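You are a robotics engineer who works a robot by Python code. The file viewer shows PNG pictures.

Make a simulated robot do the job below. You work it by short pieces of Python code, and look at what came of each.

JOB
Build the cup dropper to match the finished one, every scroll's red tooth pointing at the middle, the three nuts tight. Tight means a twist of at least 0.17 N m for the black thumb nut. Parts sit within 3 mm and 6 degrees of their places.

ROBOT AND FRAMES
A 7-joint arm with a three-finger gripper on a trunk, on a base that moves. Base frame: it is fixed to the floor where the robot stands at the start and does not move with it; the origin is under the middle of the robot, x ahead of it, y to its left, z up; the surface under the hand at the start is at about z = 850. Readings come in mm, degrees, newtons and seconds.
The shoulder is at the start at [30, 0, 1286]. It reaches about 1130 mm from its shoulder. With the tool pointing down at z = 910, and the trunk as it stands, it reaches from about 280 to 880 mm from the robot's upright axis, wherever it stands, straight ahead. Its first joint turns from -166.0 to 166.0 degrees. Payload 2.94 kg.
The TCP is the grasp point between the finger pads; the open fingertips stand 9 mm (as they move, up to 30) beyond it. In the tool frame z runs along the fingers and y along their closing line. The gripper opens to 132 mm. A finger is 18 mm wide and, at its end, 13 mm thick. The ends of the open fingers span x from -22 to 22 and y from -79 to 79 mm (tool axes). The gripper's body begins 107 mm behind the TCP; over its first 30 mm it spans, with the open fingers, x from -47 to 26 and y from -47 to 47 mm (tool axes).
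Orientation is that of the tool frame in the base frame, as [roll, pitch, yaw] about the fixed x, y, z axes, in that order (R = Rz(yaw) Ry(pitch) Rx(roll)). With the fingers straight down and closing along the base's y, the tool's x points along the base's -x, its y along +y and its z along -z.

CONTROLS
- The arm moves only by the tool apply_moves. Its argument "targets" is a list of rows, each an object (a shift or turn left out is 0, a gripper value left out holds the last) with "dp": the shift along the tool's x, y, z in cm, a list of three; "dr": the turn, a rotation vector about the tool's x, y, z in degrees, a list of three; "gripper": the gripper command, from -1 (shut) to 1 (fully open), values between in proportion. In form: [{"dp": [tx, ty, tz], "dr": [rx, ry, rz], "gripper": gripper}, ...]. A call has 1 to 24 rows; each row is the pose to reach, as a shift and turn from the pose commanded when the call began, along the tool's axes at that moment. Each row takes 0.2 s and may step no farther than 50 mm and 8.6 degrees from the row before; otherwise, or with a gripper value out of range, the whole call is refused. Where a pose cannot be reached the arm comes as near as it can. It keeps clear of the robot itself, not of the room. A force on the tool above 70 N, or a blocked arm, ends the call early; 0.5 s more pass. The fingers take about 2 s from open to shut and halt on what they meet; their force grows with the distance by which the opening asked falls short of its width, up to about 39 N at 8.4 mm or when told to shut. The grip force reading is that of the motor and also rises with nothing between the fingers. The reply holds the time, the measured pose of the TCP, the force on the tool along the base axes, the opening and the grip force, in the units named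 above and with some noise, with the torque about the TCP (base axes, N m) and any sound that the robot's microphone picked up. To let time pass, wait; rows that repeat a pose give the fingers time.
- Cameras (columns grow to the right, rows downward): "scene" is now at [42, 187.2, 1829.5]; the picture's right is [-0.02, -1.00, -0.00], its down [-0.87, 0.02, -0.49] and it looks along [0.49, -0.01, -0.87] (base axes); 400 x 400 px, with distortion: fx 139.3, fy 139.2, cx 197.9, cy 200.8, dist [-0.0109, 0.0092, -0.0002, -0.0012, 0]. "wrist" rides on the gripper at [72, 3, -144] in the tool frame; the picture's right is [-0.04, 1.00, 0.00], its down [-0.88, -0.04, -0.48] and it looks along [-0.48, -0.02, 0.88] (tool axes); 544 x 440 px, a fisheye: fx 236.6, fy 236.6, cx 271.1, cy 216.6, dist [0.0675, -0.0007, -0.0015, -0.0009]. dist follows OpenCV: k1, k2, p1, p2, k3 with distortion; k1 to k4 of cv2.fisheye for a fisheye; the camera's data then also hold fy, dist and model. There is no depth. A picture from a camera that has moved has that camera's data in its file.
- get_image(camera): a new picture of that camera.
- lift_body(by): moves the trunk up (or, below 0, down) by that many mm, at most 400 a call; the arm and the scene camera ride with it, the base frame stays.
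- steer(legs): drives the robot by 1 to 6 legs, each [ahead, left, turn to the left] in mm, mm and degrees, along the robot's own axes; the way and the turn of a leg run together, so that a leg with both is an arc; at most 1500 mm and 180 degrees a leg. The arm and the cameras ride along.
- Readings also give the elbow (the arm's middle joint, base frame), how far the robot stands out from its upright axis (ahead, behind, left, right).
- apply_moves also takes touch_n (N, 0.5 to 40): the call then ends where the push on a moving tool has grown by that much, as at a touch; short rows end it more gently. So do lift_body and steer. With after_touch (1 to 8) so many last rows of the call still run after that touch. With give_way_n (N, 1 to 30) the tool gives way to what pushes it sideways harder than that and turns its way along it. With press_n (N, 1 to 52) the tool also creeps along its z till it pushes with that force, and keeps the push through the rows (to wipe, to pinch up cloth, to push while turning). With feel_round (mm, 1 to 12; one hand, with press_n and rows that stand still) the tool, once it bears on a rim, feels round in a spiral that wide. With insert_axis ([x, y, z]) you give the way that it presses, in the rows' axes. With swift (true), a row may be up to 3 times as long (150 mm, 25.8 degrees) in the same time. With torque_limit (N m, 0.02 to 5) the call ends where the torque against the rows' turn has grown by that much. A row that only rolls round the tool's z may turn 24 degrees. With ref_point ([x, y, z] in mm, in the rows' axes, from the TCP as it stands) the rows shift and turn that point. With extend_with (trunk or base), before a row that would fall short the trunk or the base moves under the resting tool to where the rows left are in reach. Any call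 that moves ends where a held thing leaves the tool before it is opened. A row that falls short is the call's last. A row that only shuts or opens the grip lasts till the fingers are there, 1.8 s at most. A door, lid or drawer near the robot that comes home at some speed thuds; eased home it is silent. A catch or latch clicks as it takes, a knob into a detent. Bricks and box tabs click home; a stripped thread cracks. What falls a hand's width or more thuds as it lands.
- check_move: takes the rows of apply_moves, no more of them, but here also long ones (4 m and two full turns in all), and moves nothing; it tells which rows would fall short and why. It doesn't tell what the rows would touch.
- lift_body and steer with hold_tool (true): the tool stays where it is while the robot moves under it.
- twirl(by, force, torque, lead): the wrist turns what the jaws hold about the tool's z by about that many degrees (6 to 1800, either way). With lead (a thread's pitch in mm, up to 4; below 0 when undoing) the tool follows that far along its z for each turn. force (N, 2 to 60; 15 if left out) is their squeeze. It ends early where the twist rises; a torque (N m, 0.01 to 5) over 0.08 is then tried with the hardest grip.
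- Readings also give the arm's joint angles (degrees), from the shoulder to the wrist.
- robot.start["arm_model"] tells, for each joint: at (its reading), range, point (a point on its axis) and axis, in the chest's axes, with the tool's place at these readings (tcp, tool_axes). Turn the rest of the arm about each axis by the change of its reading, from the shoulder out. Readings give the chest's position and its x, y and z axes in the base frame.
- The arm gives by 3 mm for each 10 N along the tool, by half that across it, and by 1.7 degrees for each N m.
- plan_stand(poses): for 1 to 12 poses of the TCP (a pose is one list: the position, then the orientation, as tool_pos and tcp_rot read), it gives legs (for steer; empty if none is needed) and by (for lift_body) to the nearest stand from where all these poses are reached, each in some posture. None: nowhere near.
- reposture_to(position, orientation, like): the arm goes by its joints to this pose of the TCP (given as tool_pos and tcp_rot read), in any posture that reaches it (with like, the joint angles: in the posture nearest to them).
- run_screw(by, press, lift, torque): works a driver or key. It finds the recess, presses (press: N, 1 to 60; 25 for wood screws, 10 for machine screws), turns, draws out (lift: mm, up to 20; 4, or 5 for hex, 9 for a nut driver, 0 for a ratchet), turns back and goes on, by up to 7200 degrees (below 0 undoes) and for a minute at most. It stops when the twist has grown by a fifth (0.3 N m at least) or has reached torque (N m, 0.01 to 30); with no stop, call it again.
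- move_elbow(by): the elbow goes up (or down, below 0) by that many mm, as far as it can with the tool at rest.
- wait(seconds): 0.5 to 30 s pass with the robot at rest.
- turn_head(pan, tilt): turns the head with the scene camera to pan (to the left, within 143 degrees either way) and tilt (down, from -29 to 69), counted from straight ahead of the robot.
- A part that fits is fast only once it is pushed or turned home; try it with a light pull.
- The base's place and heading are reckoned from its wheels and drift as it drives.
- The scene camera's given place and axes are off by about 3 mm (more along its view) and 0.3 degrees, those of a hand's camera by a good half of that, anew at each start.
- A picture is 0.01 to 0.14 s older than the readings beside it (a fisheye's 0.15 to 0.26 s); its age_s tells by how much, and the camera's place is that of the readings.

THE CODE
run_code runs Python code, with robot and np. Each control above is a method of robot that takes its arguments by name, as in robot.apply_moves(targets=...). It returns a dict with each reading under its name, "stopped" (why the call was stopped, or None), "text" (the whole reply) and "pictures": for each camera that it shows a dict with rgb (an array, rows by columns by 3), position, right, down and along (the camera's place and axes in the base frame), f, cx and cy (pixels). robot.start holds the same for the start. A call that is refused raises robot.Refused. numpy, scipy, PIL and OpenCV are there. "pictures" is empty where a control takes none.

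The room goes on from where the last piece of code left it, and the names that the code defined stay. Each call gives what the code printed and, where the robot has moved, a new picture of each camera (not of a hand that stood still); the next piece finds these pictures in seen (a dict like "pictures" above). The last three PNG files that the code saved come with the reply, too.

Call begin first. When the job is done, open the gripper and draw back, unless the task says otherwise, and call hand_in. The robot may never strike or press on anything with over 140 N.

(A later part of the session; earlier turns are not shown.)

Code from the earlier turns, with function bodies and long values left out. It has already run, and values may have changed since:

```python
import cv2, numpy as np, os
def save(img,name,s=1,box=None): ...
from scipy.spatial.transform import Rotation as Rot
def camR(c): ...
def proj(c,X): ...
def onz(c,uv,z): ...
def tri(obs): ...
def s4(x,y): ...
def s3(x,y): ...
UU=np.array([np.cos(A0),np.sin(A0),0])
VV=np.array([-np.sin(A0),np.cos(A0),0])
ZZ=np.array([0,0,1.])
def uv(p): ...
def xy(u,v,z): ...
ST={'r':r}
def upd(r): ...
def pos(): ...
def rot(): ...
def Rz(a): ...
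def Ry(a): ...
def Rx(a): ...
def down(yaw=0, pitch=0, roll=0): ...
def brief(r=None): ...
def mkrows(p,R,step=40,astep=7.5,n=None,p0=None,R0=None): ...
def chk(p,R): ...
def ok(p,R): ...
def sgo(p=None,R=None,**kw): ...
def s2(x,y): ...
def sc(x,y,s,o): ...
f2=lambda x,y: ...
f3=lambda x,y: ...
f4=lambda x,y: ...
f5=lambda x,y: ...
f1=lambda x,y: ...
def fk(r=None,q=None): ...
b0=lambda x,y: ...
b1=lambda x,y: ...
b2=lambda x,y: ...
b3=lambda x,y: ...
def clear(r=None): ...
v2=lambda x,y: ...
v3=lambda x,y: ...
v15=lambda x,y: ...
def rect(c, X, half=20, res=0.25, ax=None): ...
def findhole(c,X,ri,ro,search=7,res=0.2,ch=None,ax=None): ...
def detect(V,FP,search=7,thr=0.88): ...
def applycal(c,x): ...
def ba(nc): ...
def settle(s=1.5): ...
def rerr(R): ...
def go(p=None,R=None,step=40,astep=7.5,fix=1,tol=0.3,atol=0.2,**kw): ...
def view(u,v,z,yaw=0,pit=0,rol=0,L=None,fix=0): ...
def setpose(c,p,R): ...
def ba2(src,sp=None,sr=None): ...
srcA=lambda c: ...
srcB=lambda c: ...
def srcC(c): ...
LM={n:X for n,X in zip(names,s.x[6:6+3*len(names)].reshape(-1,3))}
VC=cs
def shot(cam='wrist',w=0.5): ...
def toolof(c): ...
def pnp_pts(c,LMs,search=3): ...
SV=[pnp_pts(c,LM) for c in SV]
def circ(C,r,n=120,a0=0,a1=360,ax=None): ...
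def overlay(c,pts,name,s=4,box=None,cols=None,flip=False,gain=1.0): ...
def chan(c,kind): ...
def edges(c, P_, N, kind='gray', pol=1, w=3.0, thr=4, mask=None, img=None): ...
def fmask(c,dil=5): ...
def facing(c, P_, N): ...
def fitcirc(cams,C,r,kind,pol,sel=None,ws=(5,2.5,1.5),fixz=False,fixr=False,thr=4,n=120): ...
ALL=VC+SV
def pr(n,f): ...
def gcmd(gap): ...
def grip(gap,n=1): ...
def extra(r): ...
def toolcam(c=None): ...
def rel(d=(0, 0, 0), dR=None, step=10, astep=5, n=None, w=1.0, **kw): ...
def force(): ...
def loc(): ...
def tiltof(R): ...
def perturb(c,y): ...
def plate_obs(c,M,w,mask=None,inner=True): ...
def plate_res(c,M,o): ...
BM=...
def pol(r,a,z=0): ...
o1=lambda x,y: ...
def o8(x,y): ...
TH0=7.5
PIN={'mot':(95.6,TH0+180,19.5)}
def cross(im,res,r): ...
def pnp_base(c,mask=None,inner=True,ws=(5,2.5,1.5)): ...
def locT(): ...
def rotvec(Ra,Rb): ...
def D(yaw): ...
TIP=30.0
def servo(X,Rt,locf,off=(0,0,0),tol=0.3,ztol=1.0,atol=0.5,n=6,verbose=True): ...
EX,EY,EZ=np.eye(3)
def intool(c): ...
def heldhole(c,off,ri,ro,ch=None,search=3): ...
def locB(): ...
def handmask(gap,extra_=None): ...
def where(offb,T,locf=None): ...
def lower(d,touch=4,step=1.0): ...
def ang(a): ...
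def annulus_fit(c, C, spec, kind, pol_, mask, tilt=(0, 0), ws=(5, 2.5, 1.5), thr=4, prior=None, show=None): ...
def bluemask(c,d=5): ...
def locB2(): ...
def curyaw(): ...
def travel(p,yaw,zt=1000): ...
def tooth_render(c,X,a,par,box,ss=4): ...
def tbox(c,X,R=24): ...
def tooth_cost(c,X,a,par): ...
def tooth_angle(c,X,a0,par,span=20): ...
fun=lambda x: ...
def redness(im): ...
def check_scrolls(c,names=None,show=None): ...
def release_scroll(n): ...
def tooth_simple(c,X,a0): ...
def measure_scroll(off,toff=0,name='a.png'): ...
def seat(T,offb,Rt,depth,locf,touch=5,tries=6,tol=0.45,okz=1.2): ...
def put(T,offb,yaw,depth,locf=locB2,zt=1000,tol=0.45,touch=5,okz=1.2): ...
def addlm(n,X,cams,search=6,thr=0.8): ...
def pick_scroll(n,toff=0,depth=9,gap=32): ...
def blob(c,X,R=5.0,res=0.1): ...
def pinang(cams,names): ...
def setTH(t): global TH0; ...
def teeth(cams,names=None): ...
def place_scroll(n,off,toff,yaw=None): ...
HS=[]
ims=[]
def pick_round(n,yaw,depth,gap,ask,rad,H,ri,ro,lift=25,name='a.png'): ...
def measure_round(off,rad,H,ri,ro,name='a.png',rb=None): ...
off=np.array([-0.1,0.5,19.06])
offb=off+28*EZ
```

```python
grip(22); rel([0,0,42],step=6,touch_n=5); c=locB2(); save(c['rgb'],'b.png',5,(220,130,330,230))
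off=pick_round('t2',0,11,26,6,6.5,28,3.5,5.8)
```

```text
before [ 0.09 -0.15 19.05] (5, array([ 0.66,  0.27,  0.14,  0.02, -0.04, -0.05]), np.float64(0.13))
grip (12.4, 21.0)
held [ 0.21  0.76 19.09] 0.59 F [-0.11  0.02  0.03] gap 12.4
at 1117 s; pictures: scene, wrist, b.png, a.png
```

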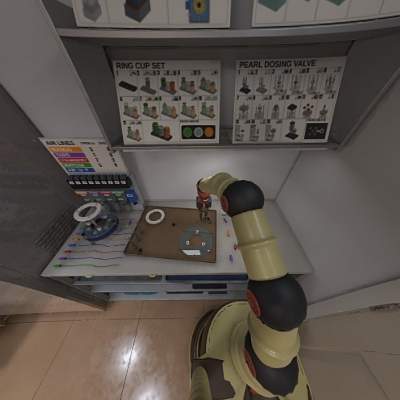

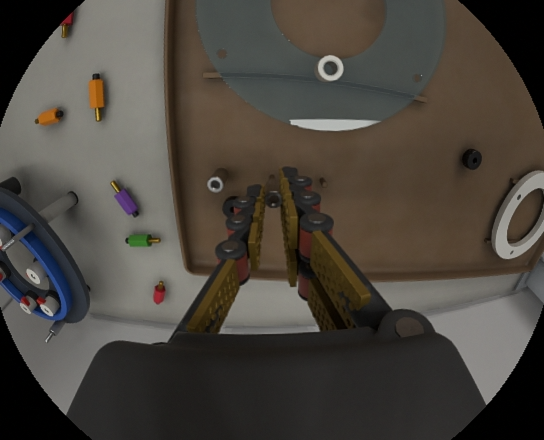

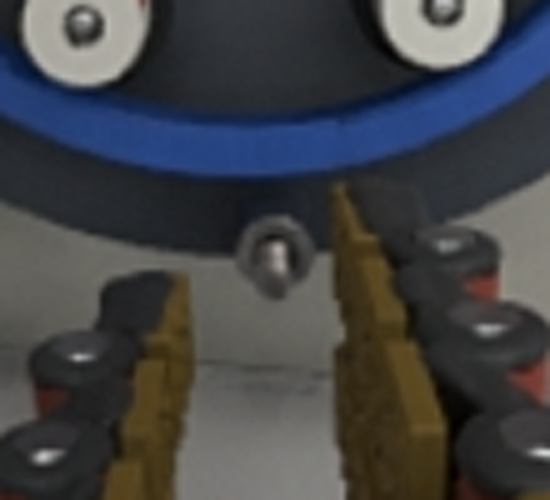

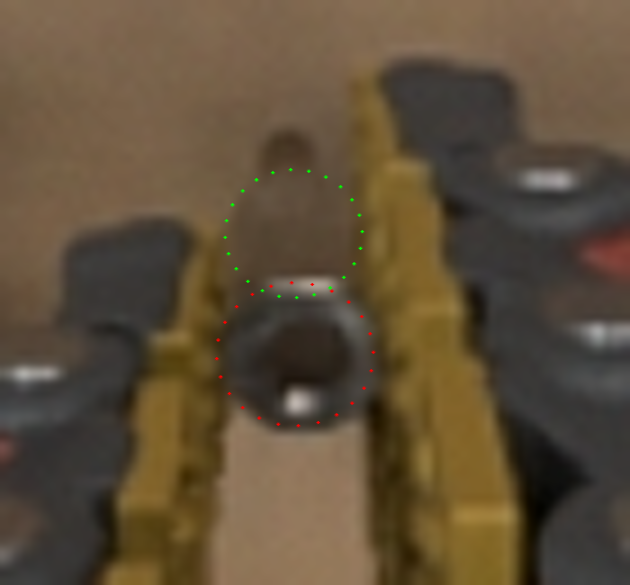

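```python
offb=np.array([0.0,0.5,19.1+28])
e=put(pol(*PIN['sR']),offb,PIN['sR'][1],45.3,zt=1019)
if e[2]<1.2:
    grip(22); rel([0,0,42],step=6,touch_n=5); c=locB2(); save(c['rgb'],'b.png',5,(220,130,330,230))
    off=pick_round('t1',0,10,24,6,6.5,28,3.5,5.8)
```

```text
clear 61 [20.8, 30.8, 18.9, 63.4, 0.1, 66.7, 91.0]
  > stopped in row 2: the force on the tool changed by as much as was asked; the commanded pose now lies on the row's line, as far along as the tool got
   part-target [-0.48  0.42 -0.22] F [ 1.57 -1.16 -0.13] Tq [0.0, -0.07, -0.01] gap 12.4 170
before [ 0.14  0.1  20.48] (3, array([-0.08, -0.9 ,  0.29, -0.06, -0.03, -0.08]), np.float64(0.08))
grip (12.5, 22.8)
held [-0.01  1.02 20.33] 0.61 F [-0.05 -0.06  0.19] gap 12.5
at 1180 s; pictures: scene, wrist, b.png, a.png
```

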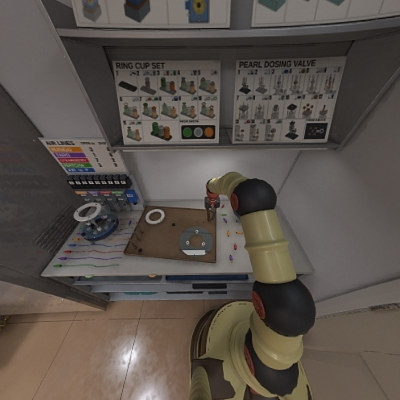

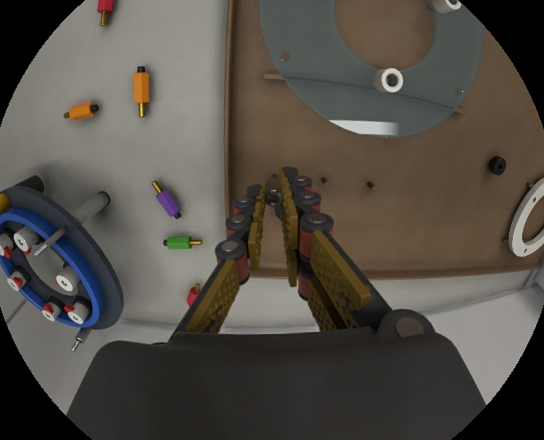

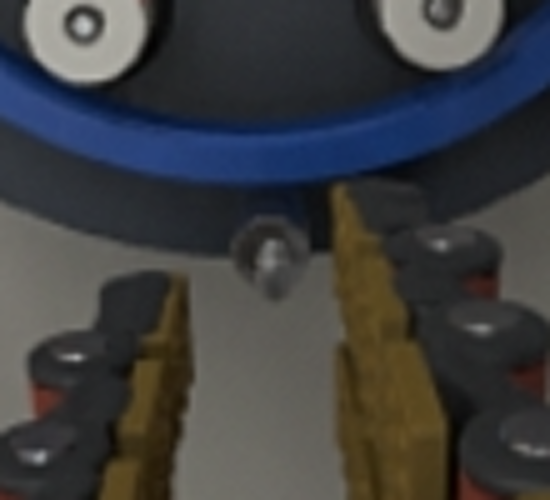

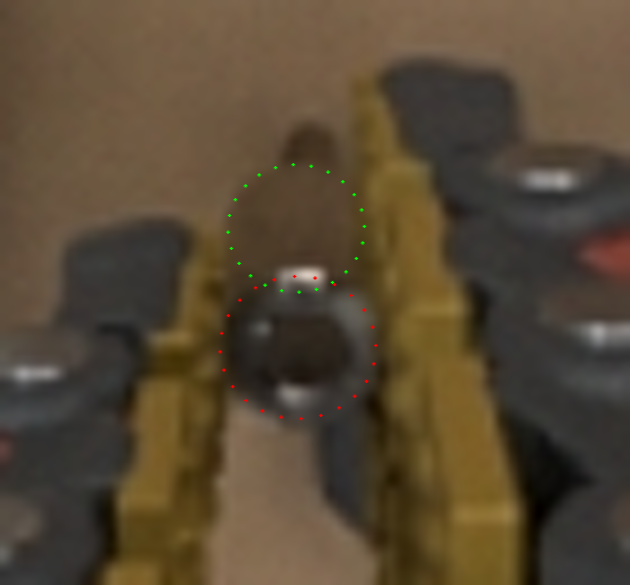

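```python
offb=np.array([0.0,0.5,20.3+28])
e=put(pol(*PIN['sL']),offb,PIN['sL'][1],45.3,zt=1021)
if e[2]<1.2:
    grip(22); rel([0,0,42],step=6,touch_n=5); grip(120); CK=[]
    for a in [(740,-400,995,120),(730,-330,990,50),(740,-382,995,0),(740,-420,990,-40),(740,-360,990,-100),(790,-375,990,0)]:
        c=view(*a,L=[]); c=pnp_base(c,fmask(c,14)|bluemask(c)); CK.append(c); print(c['fit'])
    teeth(CK); _=pinang(CK,['sL','sR','sB'])
    save(rect(CK[2],BM['C']+22*ZZ,115,0.22),'a.png')
```

```text
clear 66 [7.9, 20.5, 23.4, 74.9, 0.5, 60.7, -136.6]
   part-target [ 0.42 -0.13 -0.53] F [-1.58 -0.82  4.  ] Tq [-0.05, 0.08, 0.02] gap 12.5 166
(195, array([ 1.37, -0.18, -0.49, -0.03,  0.01, -0.  ]), np.float64(0.1))
(225, array([ 0.92, -0.53,  0.41,  0.06, -0.07, -0.  ]), np.float64(0.09))
(204, array([ 0.14,  0.23, -0.99,  0.05, -0.12,  0.  ]), np.float64(0.09))
(217, array([-0.05,  0.06, -0.08, -0.04, -0.24,  0.  ]), np.float64(0.1))
(187, array([ 0.61, -0.26, -0.41, -0.02, -0.19,  0.01]), np.float64(0.09))
(205, array([ 0.6 , -0.74,  0.76,  0.04, -0.03, -0.  ]), np.float64(0.1))
p2 centre [-0.25  0.05 -0.02] 10.48 tooth [ 0.9 -0.4 -0.2 -0.3  2.4] mean 0.5
p3 centre [-0.1  -0.31 -0.1 ] 10.6 tooth [ 0.3  1.1  0.9  1.2 -0.4  0.1] mean 0.5
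p4 centre [0.39 0.41 0.13] 10.54 tooth [-0.  -0.4  0.3  0.5  0.1  1.2] mean 0.3
p5 centre [ 0.07  0.39 -0.08] 10.51 tooth [-0.  -0.7 -1.3  0.6 -1.4] mean -0.6
p1 centre [-0.08  0.12 -0.3 ] 10.46 tooth [ 0.6  0.8 -0.2] mean 0.4
p6 centre [0.28 0.42 0.17] 10.42 tooth [ 0.1  0.8  1.2 -2.4] mean -0.1
sL radial [ 0.16  0.23 -0.    0.21] tang [ 0.22 -0.01  0.55 -0.06]
sR radial [-0.02 -0.09 -0.06  0.08] tang [-0.07 -0.02  0.16  0.3 ]
at 1239 s; pictures: scene, wrist, a.png
```

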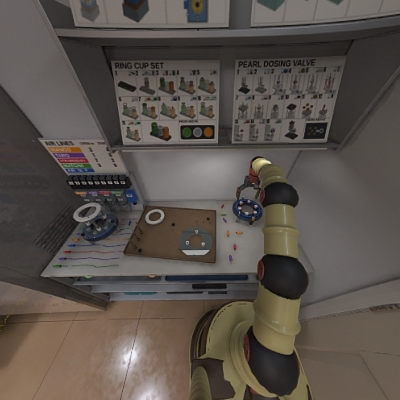

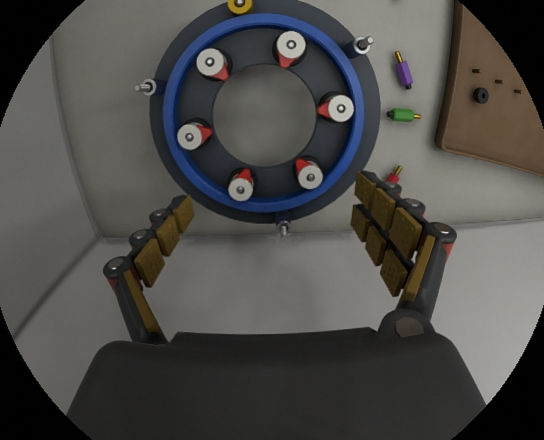

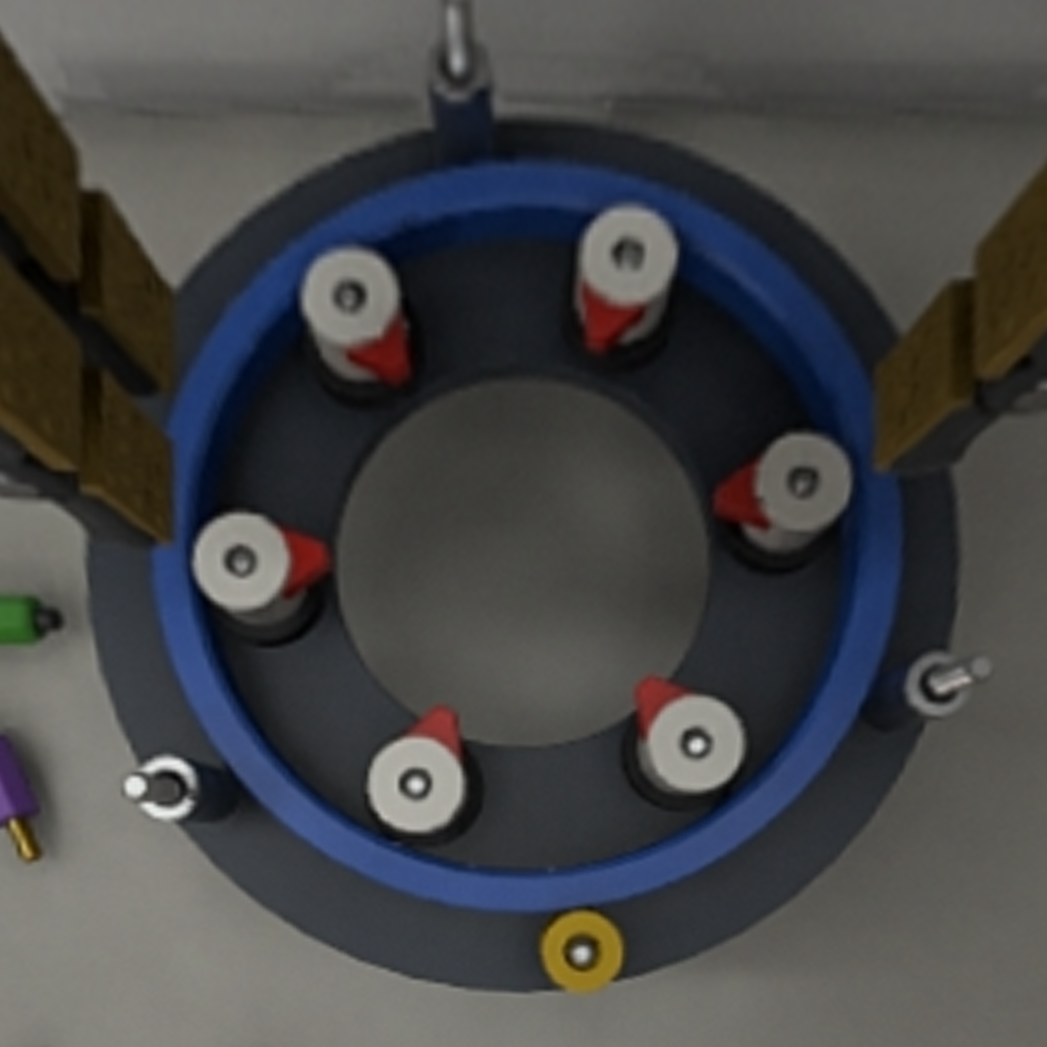

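```python
setTH(7.93)
travel(xy(600,-200,1005),0,zt=1000)
KC=np.mean([LM[k] for k in ('k1','k2','k3')],0)
for k in ('k1','k2','k3'): d=uv(LM[k]-KC); print(k,np.hypot(*d[:2]).round(2),np.degrees(np.arctan2(d[1],d[0])).round(2))
Ct=KC.copy(); Ct[2]=864
fo=pr('cover outer far',fitcirc(ALL,Ct,106,'blue',-1,lambda f:f<-0.02,thr=2))
pr('cover outer near',fitcirc(ALL,fo[0]-[0,0,3],fo[1],'blue',-1,lambda f:f>0.1,thr=2))
pr('cover inner near',fitcirc(ALL,fo[0],47,'blue',1,lambda f:f>0.02,thr=2))
pr('cover inner far',fitcirc(ALL,fo[0]-[0,0,3],47,'blue',1,lambda f:f<-0.1,thr=2))
for a in (54.2,174.2,-65.8):
    f=fitcirc(ALL,fo[0]+96*ang(a)-[0,0,1.5],3.5,'blue',1,None,ws=(2.5,1.5),thr=1.5,n=20); d=uv(f[0]-KC); print(np.hypot(*d[:2]).round(2),np.degrees(np.arctan2(d[1],d[0])).round(2),f[0][2],f[1:])
pr('socket base',fitcirc(ALL,LM['k2']-[0,0,18],9,'blue',1,lambda f:f>0.25,thr=2,n=30,ws=(3,2)))
save(rect(VC[0],fo[0],120,0.25),'a.png')
save(SV[1]['rgb'][::-1,::-1],'b.png',4,(250,220,544,440))
```

```text
k1 56.96 -125.83
k2 56.98 114.23
k3 57.01 -5.82
cover outer far [518.1   -7.35 865.19] 106.72 0.155 1192
cover outer near [518.07  -7.25 861.02] 106.7 0.162 227
cover inner near [518.07  -7.38 864.93] 47.03 0.15 544
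cover inner far [517.99  -7.46 860.47] 47.16 0.169 853
96.1 54.17 863.278659263268 (np.float64(3.2097770257879867), np.float64(0.238), 388)
96.29 174.34 862.2879069764022 (np.float64(3.009506889645592), np.float64(0.233), 171)
96.3 -65.78 862.5047963507423 (np.float64(2.727424777881601), np.float64(0.271), 283)
socket base [494.82  45.05 865.39] 8.85 0.159 87
at 1245 s; pictures: scene, wrist, a.png, b.png
```

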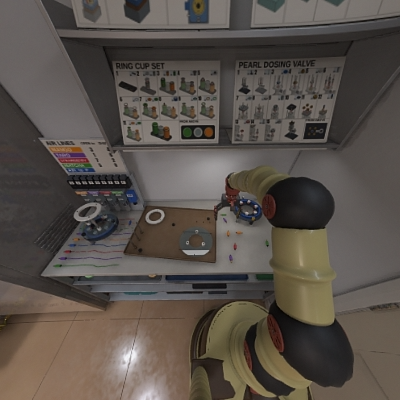

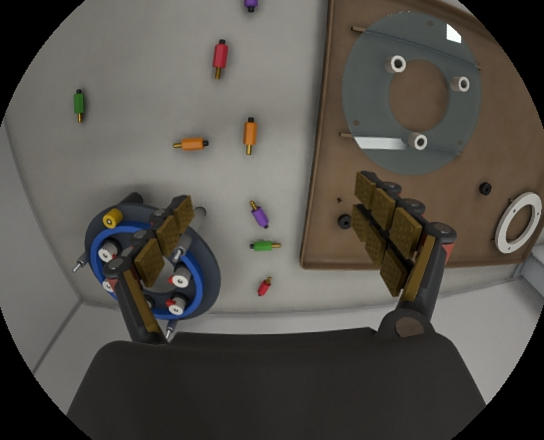

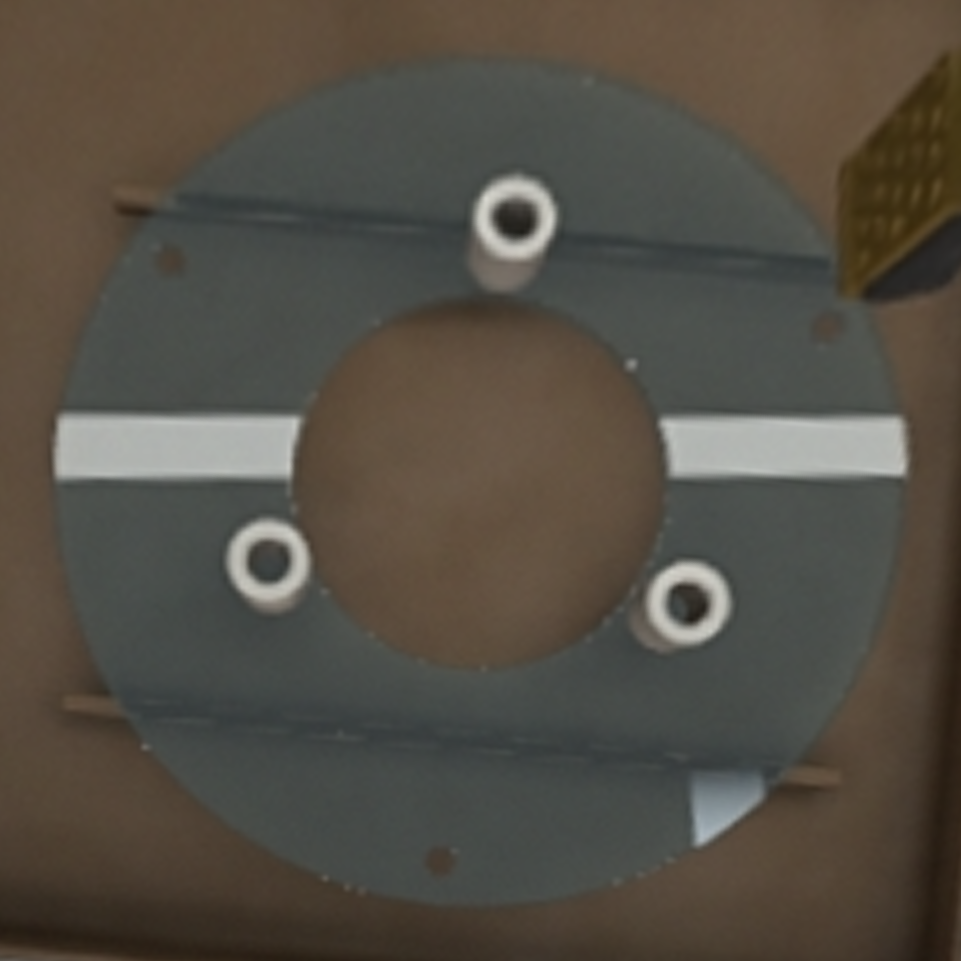

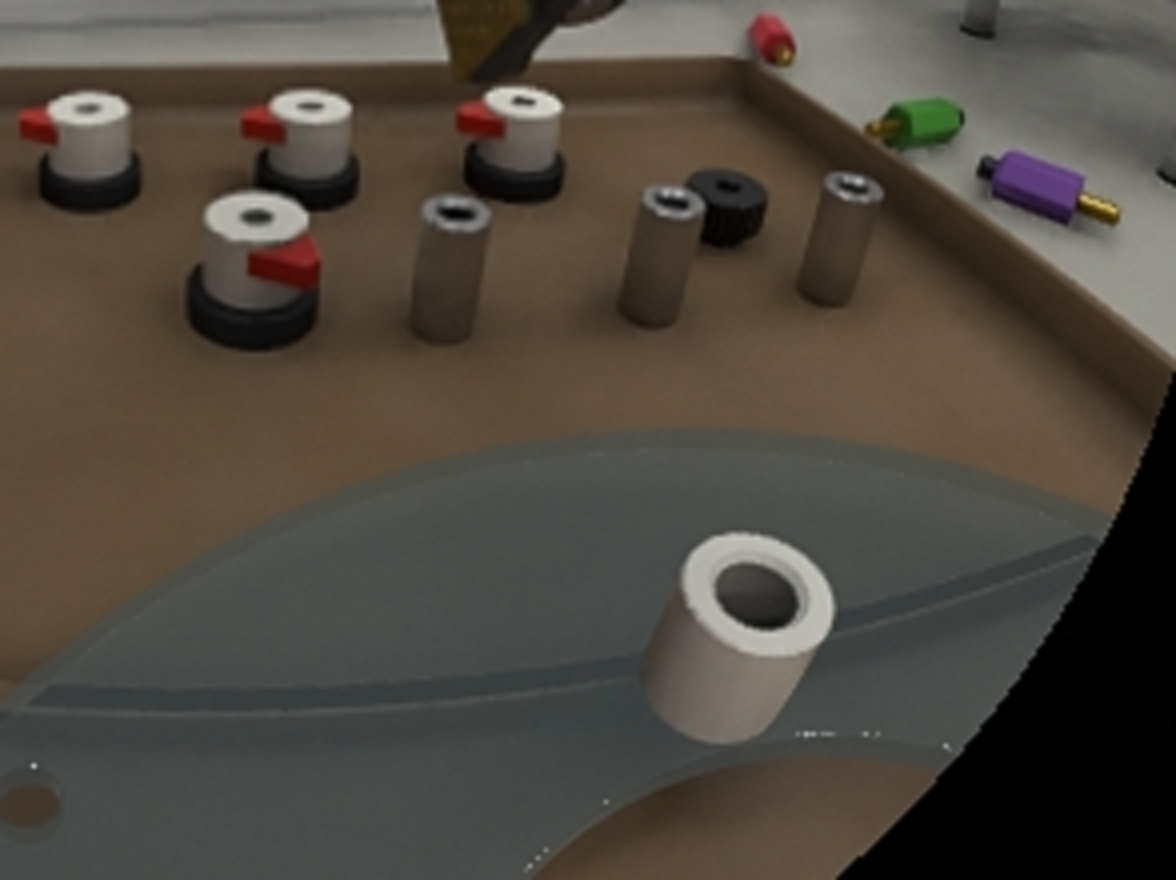

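```python
KC=np.r_[KC[:2],865.0]; KA=-5.8
Gp=KC+76.4*ang(KA); Gp[2]=887; yaw=KA-90
grip(78); travel(Gp+[0,0,35],yaw,zt=1000)
c=servo(Gp+[0,0,18],D(yaw),locT,tol=1.0,ztol=2) if lower(16,step=2) is None else None
lower(17,step=1.5,touch=3)
c=servo(Gp,D(yaw),locT,tol=0.6)
overlay(c,[circ(KC,106.7,120)[0],circ(KC,47,60)[0]],'a.png',3,(40,50,400,340))
```

```text
servo [-0.45 -0.62 -1.46] [-0.09 -0.12  0.18] 2 0.05
   servo [-0.28 -0.37 -1.39] [-0.14 -0.07  0.16] 2 0.03
   servo [-0.23 -0.22 -0.37] [-0.1  -0.1   0.19] 2 0.04
at 1263 s; pictures: scene, wrist, a.png
```

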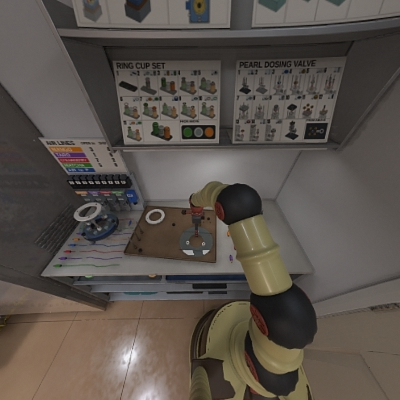

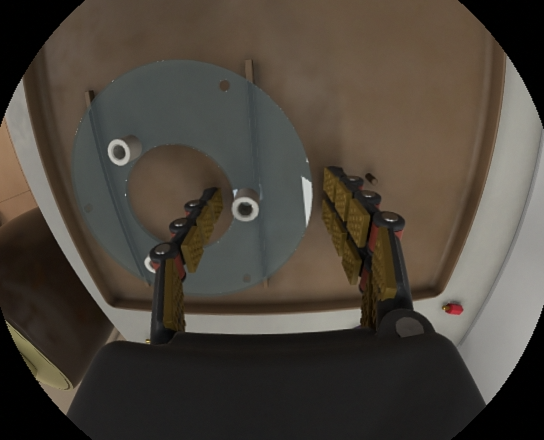

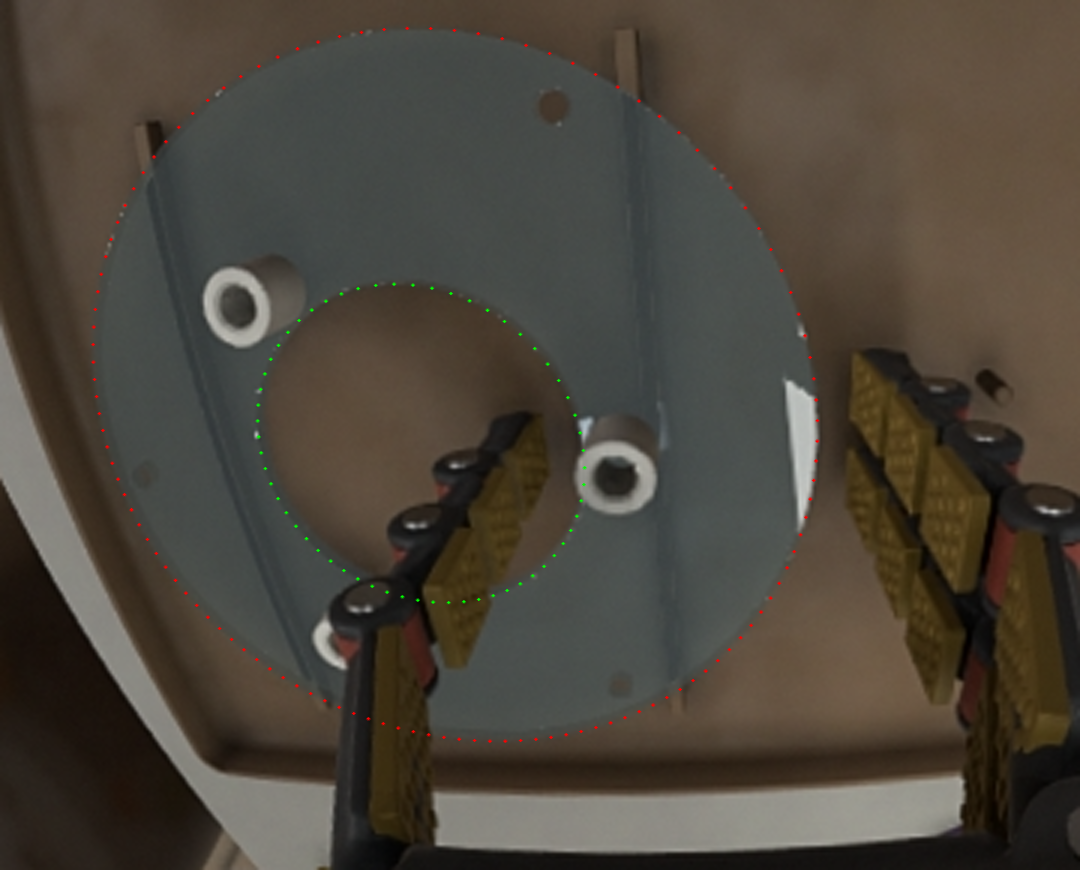

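```python
CSPEC=[(106.7,1,0,-4.1),(47.05,-1,0,-4.3)]
def coverfit(c,C,a0,mask,show=None):
    # centre, tilt and heading from edges plus socket bores
    f=annulus_fit(c,C,CSPEC,'blue',-1,mask,thr=2.0,show=show)
    Rt_=Rot.from_rotvec(np.radians(f[1][0]*UU+f[1][1]*VV)).as_matrix(); ks=[]
    for k in range(3):
        X=f[0]+Rt_@(57*ang(a0+120*k)+17.6*ZZ); Y,s_=findhole(c,X,5.2,8,3)
        if Y is not None and s_>0.85: ks.append((k,Y,uv(Y-X)))
    return f,ks
def covertool(c,C,a0,mask,show=None):
    f,ks=coverfit(c,C,a0,mask,show); p,R=toolof(c)
    n=Rot.from_rotvec(np.radians(f[1][0]*UU+f[1][1]*VV)).as_matrix()@ZZ
    print('centre',R.T@(f[0]-p),'normal',np.degrees(R.T@n)[:2],f[2:],[(k,(R.T@(Y-p)).round(2)) for k,Y,d in ks]); return f,ks
p,R=toolof(c); print('true before',R.T@(KC-p),np.degrees(R.T@ZZ)[:2],[(R.T@(LM[k]-p)).round(2) for k in ('k3','k2')])
_=covertool(c,KC,KA,fmask(c,14))
print(grip(50)); c=shot(); print(force()); _=covertool(c,KC,KA,fmask(c,14))
for k in ('k1','k2','k3'): del LM[k]
p,R=toolof(c); coff=R.T@(_[0][0]-p)
rel([0,0,25],step=3); c=shot(); p,R=toolof(c); print(force(),ST['r']['ft_torque'],ST['r']['finger_gap'])
_=covertool(c,p+R@coff,KA,fmask(c,14),'a.png')
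```

```text
true before [ -0.54 -76.57  22.48] [ 0.12 -0.08] [array([ -0.33, -19.58,   4.77]), array([  48.74, -105.27,    5.18])]
centre [ -0.36 -76.51  22.64] normal [0.16 0.15] (248, np.float64(0.14)) [(0, array([ -0.56, -19.68,   5.19])), (1, array([  48.78, -105.16,    5.1 ]))]
(60.3, 35.6)
[-0.27 -0.28  0.66]
centre [ -0.28 -76.62  22.19] normal [-0.02  0.37] (234, np.float64(0.13)) [(0, array([ -0.43, -19.7 ,   4.96])), (1, array([  48.95, -105.17,    4.39])), (2, array([ -49.63, -105.02,    4.42]))]
[-0.07  0.04 -1.47] [0.06, -0.16, -0.02] 60.3
centre [ -0.26 -76.67  22.24] normal [0.06 0.37] (235, np.float64(0.17)) [(0, array([ -0.43, -19.71,   5.01])), (1, array([  48.95, -105.26,    4.5 ])), (2, array([ -49.6 , -105.02,    4.41]))]
at 1269 s; pictures: scene, wrist, a.png
```

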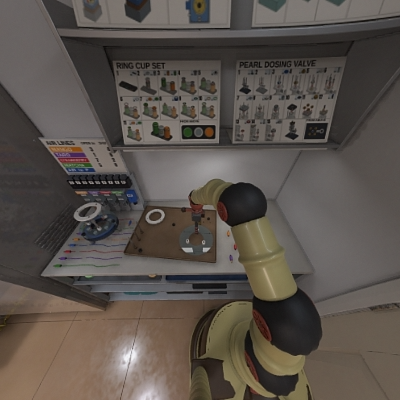

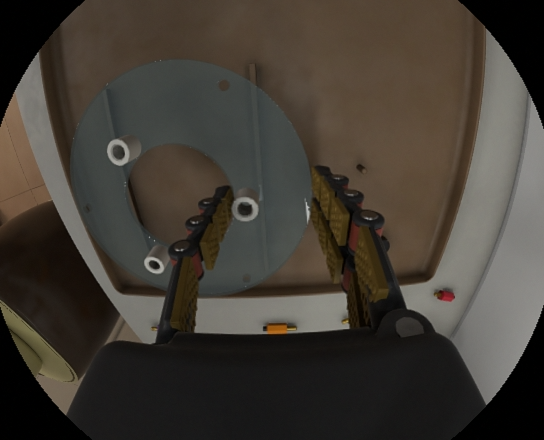

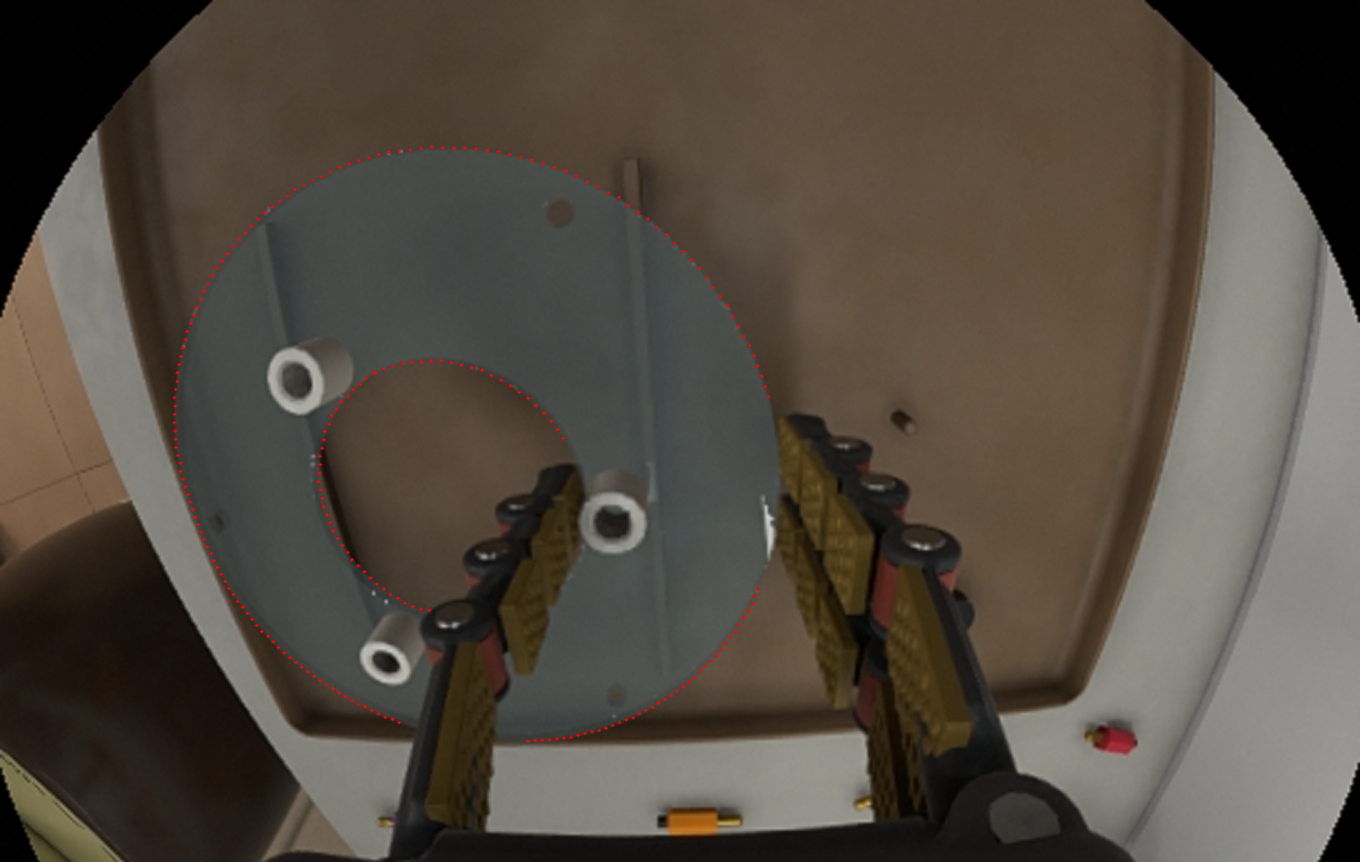

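```python
coffb=np.array([-0.35,-76.67,26.3]); yawc=TH0+60-90; Rt=D(yawc)
Tc=BM['C']+45.3*ZZ
sgo(pos()+[0,0,90],rot(),fix=0,step=20)
sgo(Tc+[0,0,18]-Rt@coffb+xy(-80,150,0),Rt,fix=0,step=25,astep=4)
sgo(Tc+[0,0,15]-Rt@coffb,Rt,fix=0,step=20); print(clear())
c=shot(); m=handmask(60); d=pnp_base(c,m,ws=(3,2,1.5)); print(d['fit'])
o=plate_obs(d,BM,1.5,m); p,R=toolof(d); print(uv(p+R@coffb-Tc),rotvec(R,Rt))
overlay(d,[o[3],[pol(*PIN[n]) for n in ('sL','sR','sB')]],'a.png',4,(60,50,330,310),gain=1.4)
```

```text
53
(154, array([ 1.8 , -0.8 , -0.85,  0.06, -0.02,  0.  ]), np.float64(0.11))
[ 5.41  0.11 13.59] [ 0.08 -0.09 -0.26]
at 1282 s; pictures: scene, wrist, a.png
```

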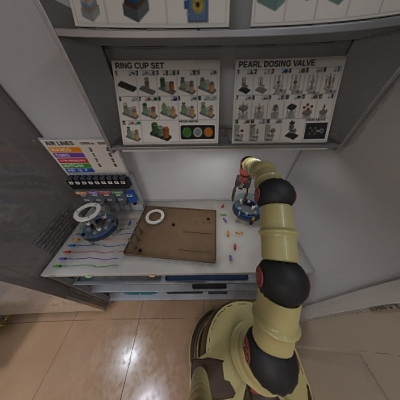

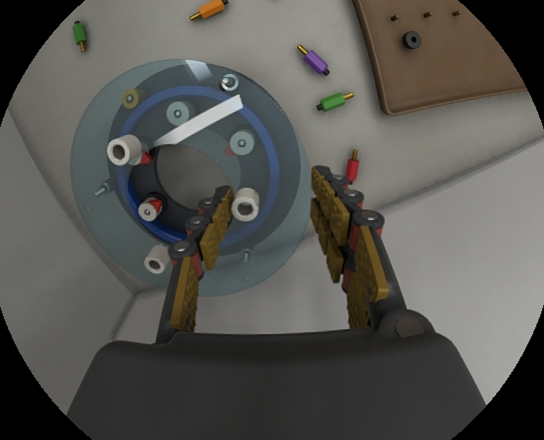

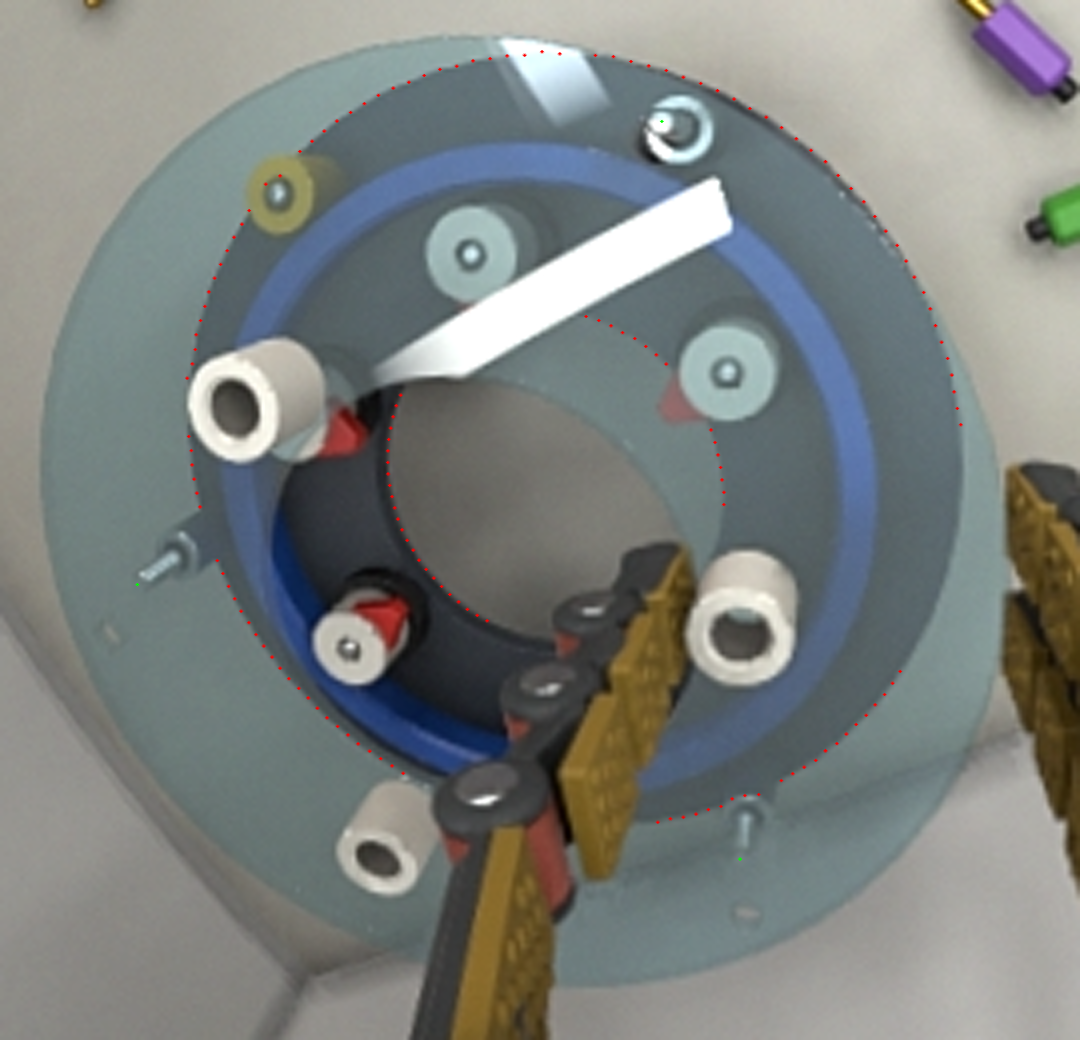

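```python
print(ST['r']['chest position'])
def locC():
    c=shot(); return pnp_base(c,handmask(60),ws=(3.5,2,1.5))
def fine(X,Rt,locf,off,tol=0.35,ztol=0.8,ytol=0.15,n=12):
    for it in range(n+1):
        c=locf(); p,R=toolof(c); e=X-(p+R@off); dr=rotvec(R,Rt)
        print('   fine',uv(e),dr,c['fit'][0],c['fit'][2])
        if (np.hypot(*e[:2])<tol and abs(e[2])<ztol and abs(dr[2])<ytol and np.abs(dr[:2]).max()<0.4) or it==n: break
        if np.linalg.norm(e)>14: raise RuntimeError('too large')
        a=np.where(np.abs(dr)>0.33,dr-0.2*np.sign(dr),0); 
        if ytol*0.8<abs(dr[2])<=0.4: a[2]=0.4*dr[2]
        R2=Rot.from_rotvec(np.radians(a)).as_matrix()@R; d=(X-R2@off)-p
        if np.linalg.norm(d)<1.5: d*=0.65
        rel(d,a,step=3,w=0.6)
    ST['c']=c; return c
servo(Tc+[0,0,7],Rt,locC,coffb,tol=1.0,ztol=1.5)
c=fine(Tc+[0,0,1.5],Rt,locC,coffb)
p,R=toolof(c); Hs=[p+R@(coffb+96*np.array([np.sin(np.radians(a)),np.cos(np.radians(a)),0])) for a in (60,180,300)]
ims=[np.clip(rect(c,pol(*PIN[n]),10,0.05)*1.5,0,255).astype(np.uint8) for n in ('sL','sR','sB')]
save(np.hstack([cross(i,0.05,3) for i in ims]),'a.png')
print([uv(h-pol(*PIN[n])) for h,n in zip(Hs,('sL','sR','sB'))])
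```

```text
[62.4, -207.1, 1110.9]
   servo [-5.4  -0.06 -6.62] [ 0.07 -0.1  -0.26] 155 0.11
   servo [ 0.34  0.16 -1.47] [-0.01 -0.09 -0.28] 156 0.1
   fine [ 0.33  0.09 -6.93] [ 0.04 -0.09 -0.28] 154 0.09
   fine [ 0.58 -0.36  0.18] [ 0.06 -0.11 -0.26] 157 0.1
   fine [-0.16 -0.74 -0.23] [ 0.07 -0.11 -0.28] 157 0.09
   fine [-0.16 -0.75 -0.22] [ 0.08 -0.11 -0.28] 158 0.09
   fine [ 0.56 -0.46  1.18] [-0.12 -0.1   0.23] 157 0.09
   fine [ 0.6  -0.45  1.25] [-0.13 -0.06  0.23] 157 0.09
   fine [-0.49  0.19 -0.6 ] [-0.11 -0.15  0.21] 159 0.09
   fine [-0.42  0.18 -0.73] [-0.1  -0.13  0.21] 157 0.1
   fine [-0.46  0.37 -0.76] [ 0.14 -0.08 -0.27] 156 0.11
   fine [-0.39  0.91  0.21] [ 0.17 -0.06 -0.32] 158 0.12
   fine [0.83 0.34 0.82] [-0.05 -0.08  0.18] 158 0.1
   fine [ 0.09 -0.38  0.47] [-0.03 -0.1   0.21] 158 0.1
   fine [ 0.09 -0.33  0.49] [-0.04 -0.1   0.21] 158 0.1
[array([0.19, 0.55, 1.17]), array([-0.42,  0.47,  0.97]), array([-0.04, -0.02,  0.88])]
at 1304 s; pictures: scene, wrist, a.png
```

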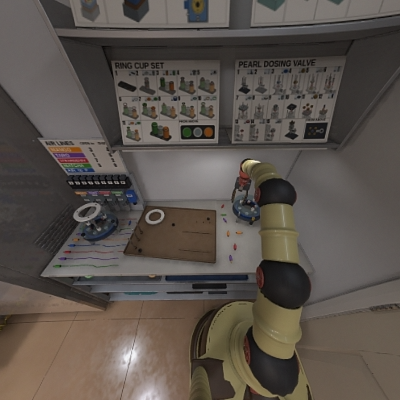

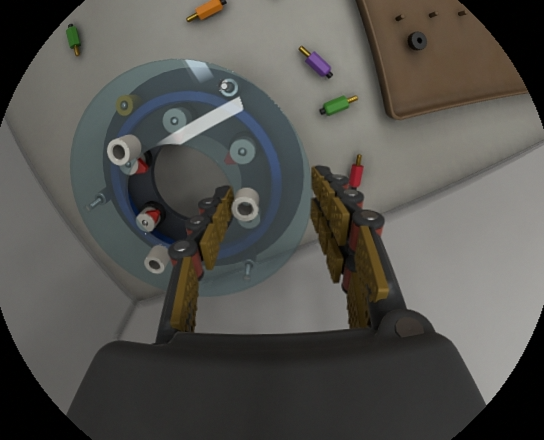

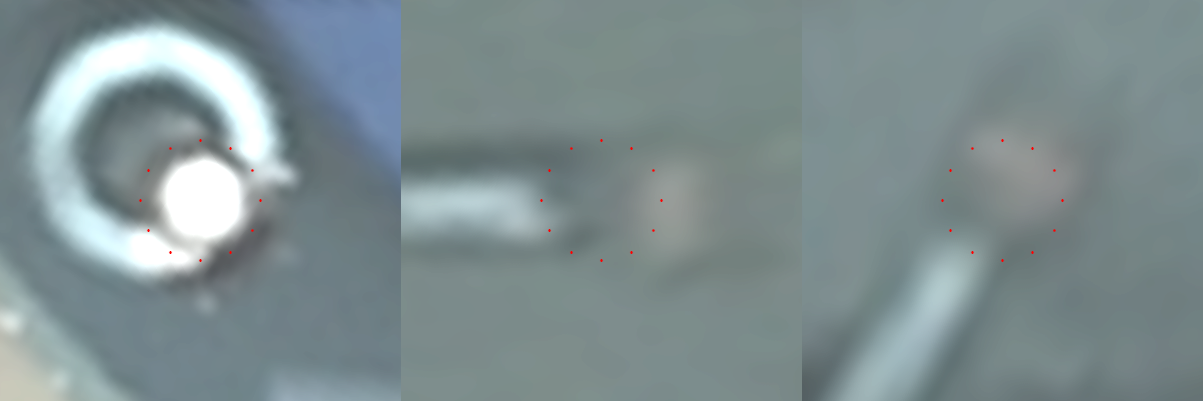

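```python
lower(21,touch=3.5); e=where(coffb,BM['C']+28*ZZ,locC)
c=ST['c']; p,R=toolof(c)
def socks(c):
    p,R=toolof(c); out=[]
    for o in [(-0.43,-19.71,5.0),(48.95,-105.26,4.5),(-49.6,-105.02,4.4)]:
        Y,s_=heldhole(c,o,5.2,8,search=4); out.append((None if Y is None else (Y-o).round(2),round(s_,2)))
    return out
print(socks(c))
```

```text
> stopped in row 21: the force on the tool changed by as much as was asked; the commanded pose now lies on the row's line, as far along as the tool got
   part-target [0.16 0.16 1.14] F [-0.17 -0.16 -0.86] Tq [0.11, -0.06, 0.0] gap 60.3 155
[(array([0.6 , 0.29, 0.  ]), 0.97), (array([0.29, 0.22, 0.  ]), 0.98), (array([0.33, 0.15, 0.  ]), 0.98)]
at 1310 s; pictures: scene, wrist
```

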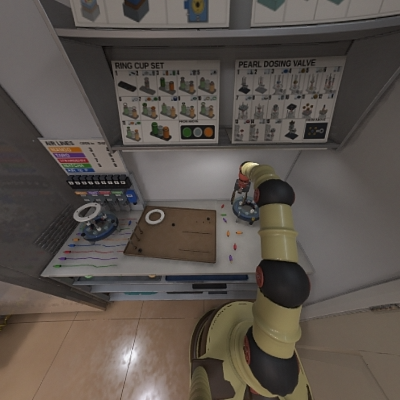

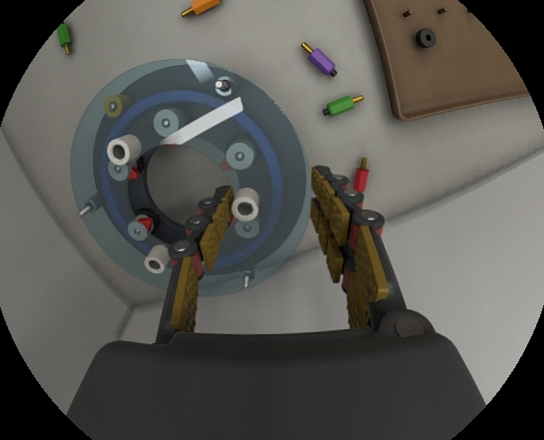

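```python
print(grip(70)); rel([0,0,30],step=4,touch_n=4); grip(120)
CK=[]
for a in [(770,-330,992,-22),(740,-382,992,0),(740,-400,992,120),(740,-360,992,-100),(790,-375,992,0)]:
    c=view(*a,L=[]); c=pnp_base(c,fmask(c,14),inner=False,ws=(3,2,1.5)); CK.append(c); print(c['fit'],clear())
SK={}
for i in range(3):
    SK['k%d'%i]=addlm('k%d'%i,pol(57,TH0+60+120*i,49.6),CK,search=4,thr=0.85); d=uv(SK['k%d'%i]-BM['C']); print('   ',np.hypot(*d[:2]).round(2),(np.degrees(np.arctan2(d[1],d[0]))%360).round(2),d[2].round(2))
save(rect(CK[1],BM['C']+24*ZZ,115,0.22),'a.png')
```

```text
(69.5, 0.1)
(140, array([ 1.21, -1.  ,  0.05,  0.26, -0.  ,  0.  ]), np.float64(0.08)) 61
(120, array([ 0.45, -0.92, -0.76,  0.05, -0.02, -0.01]), np.float64(0.11)) 68
(99, array([ 1.56,  0.65, -0.18, -0.05,  0.08, -0.01]), np.float64(0.08)) 68
NOT OK [ 807. -163.  992.] would fall short: row 4, 5, 6, 7, 8, 9, 10, 11, 12 (row 4: joint 7 at its end (1 is at the shoulder); short by 1.0 mm and 7.0 degrees; another posture of the arm reaches the last pose; with extend_with the robot looks for a place from which the rows are in reach)
Traceback (most recent call last):
  File "code80", line 5, in <module>
    c=view(*a,L=[]); c=pnp_base(c,fmask(c,14),inner=False,ws=(3,2,1.5)); CK.append(c); print(c['fit'],clear())
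  File "code25", line 25, in view
    sgo(xy(u,v,z),down(14.5+yaw,pit,rol),fix=fix); c=shot(); (V if L is None else L).append(c); return c
    ~~~^^^^^^^^^^^^^^^^^^^^^^^^^^^^^^^^^^^^^^^^^^
  File "code11", line 10, in sgo
    if not ok(p,R): raise RuntimeError('unreachable')
                    ^^^^^^^^^^^^^^^^^^^^^^^^^^^^^^^^^
RuntimeError: unreachable
at 1328 s; pictures: scene, wrist
```

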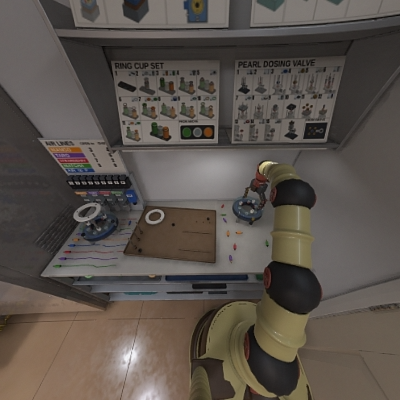

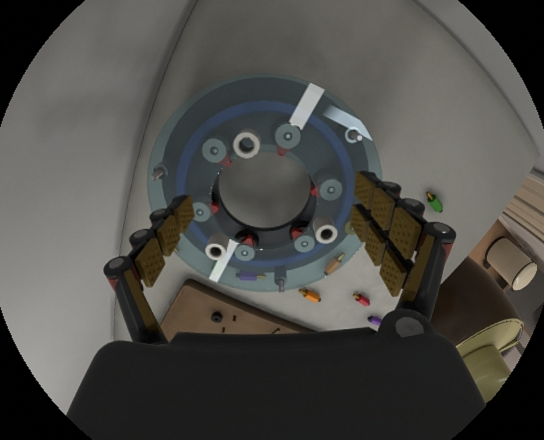

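```python
def bview(u,v,z,yaw):
    travel(xy(u,v,z),yaw,zt=z); c=shot(); c=pnp_base(c,fmask(c,14),ws=(3,2,1.5)); print(c['fit'],clear()); return c
CK=[pnp_base(c,fmask(c,14),ws=(2,1.5)) for c in CK]
for a in [(730,-330,992,50),(740,-360,992,-100),(740,-420,992,-40),(790,-375,992,0)]: CK.append(bview(*a))
SK={}
for i in range(3):
    SK['k%d'%i]=addlm('k%d'%i,pol(57,TH0+60+120*i,49.6),CK,search=4,thr=0.85); d=uv(SK['k%d'%i]-BM['C']); print('   ',np.hypot(*d[:2]).round(2),(np.degrees(np.arctan2(d[1],d[0]))%360).round(2),d[2].round(2))
_=pinang(CK,['sL','sR','sB'])
save(np.clip(rect(CK[1],BM['C']+24*ZZ,115,0.22)*1.3,0,255).astype(np.uint8),'a.png')
```

```text
(223, array([ 1.38, -0.02, -0.31, -0.04,  0.02, -0.  ]), np.float64(0.12)) 67
(194, array([-0.02, -0.35, -1.1 , -0.08, -0.13, -0.  ]), np.float64(0.09)) 66
(212, array([ 0.57,  0.4 , -1.03, -0.  , -0.14,  0.  ]), np.float64(0.1)) 70
(209, array([ 0.74, -0.22,  0.22,  0.01,  0.05, -0.  ]), np.float64(0.09)) 64
k0 [ 758.33 -329.66  967.56] 7 0.49
    56.7 68.28 50.57
k1 [ 680.91 -390.65  967.71] 6 0.26
    57.05 188.39 50.72
k2 [ 772.44 -427.09  967.61] 6 0.21
    56.87 308.09 50.62
sL radial [-0.21 -0.04  0.09  0.08] tang [ 0.01  0.51 -0.08 -0.16]
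sR radial [ 0.01 -0.13 -0.01] tang [-0.02  0.02  0.28]
at 1348 s; pictures: scene, wrist, a.png
```

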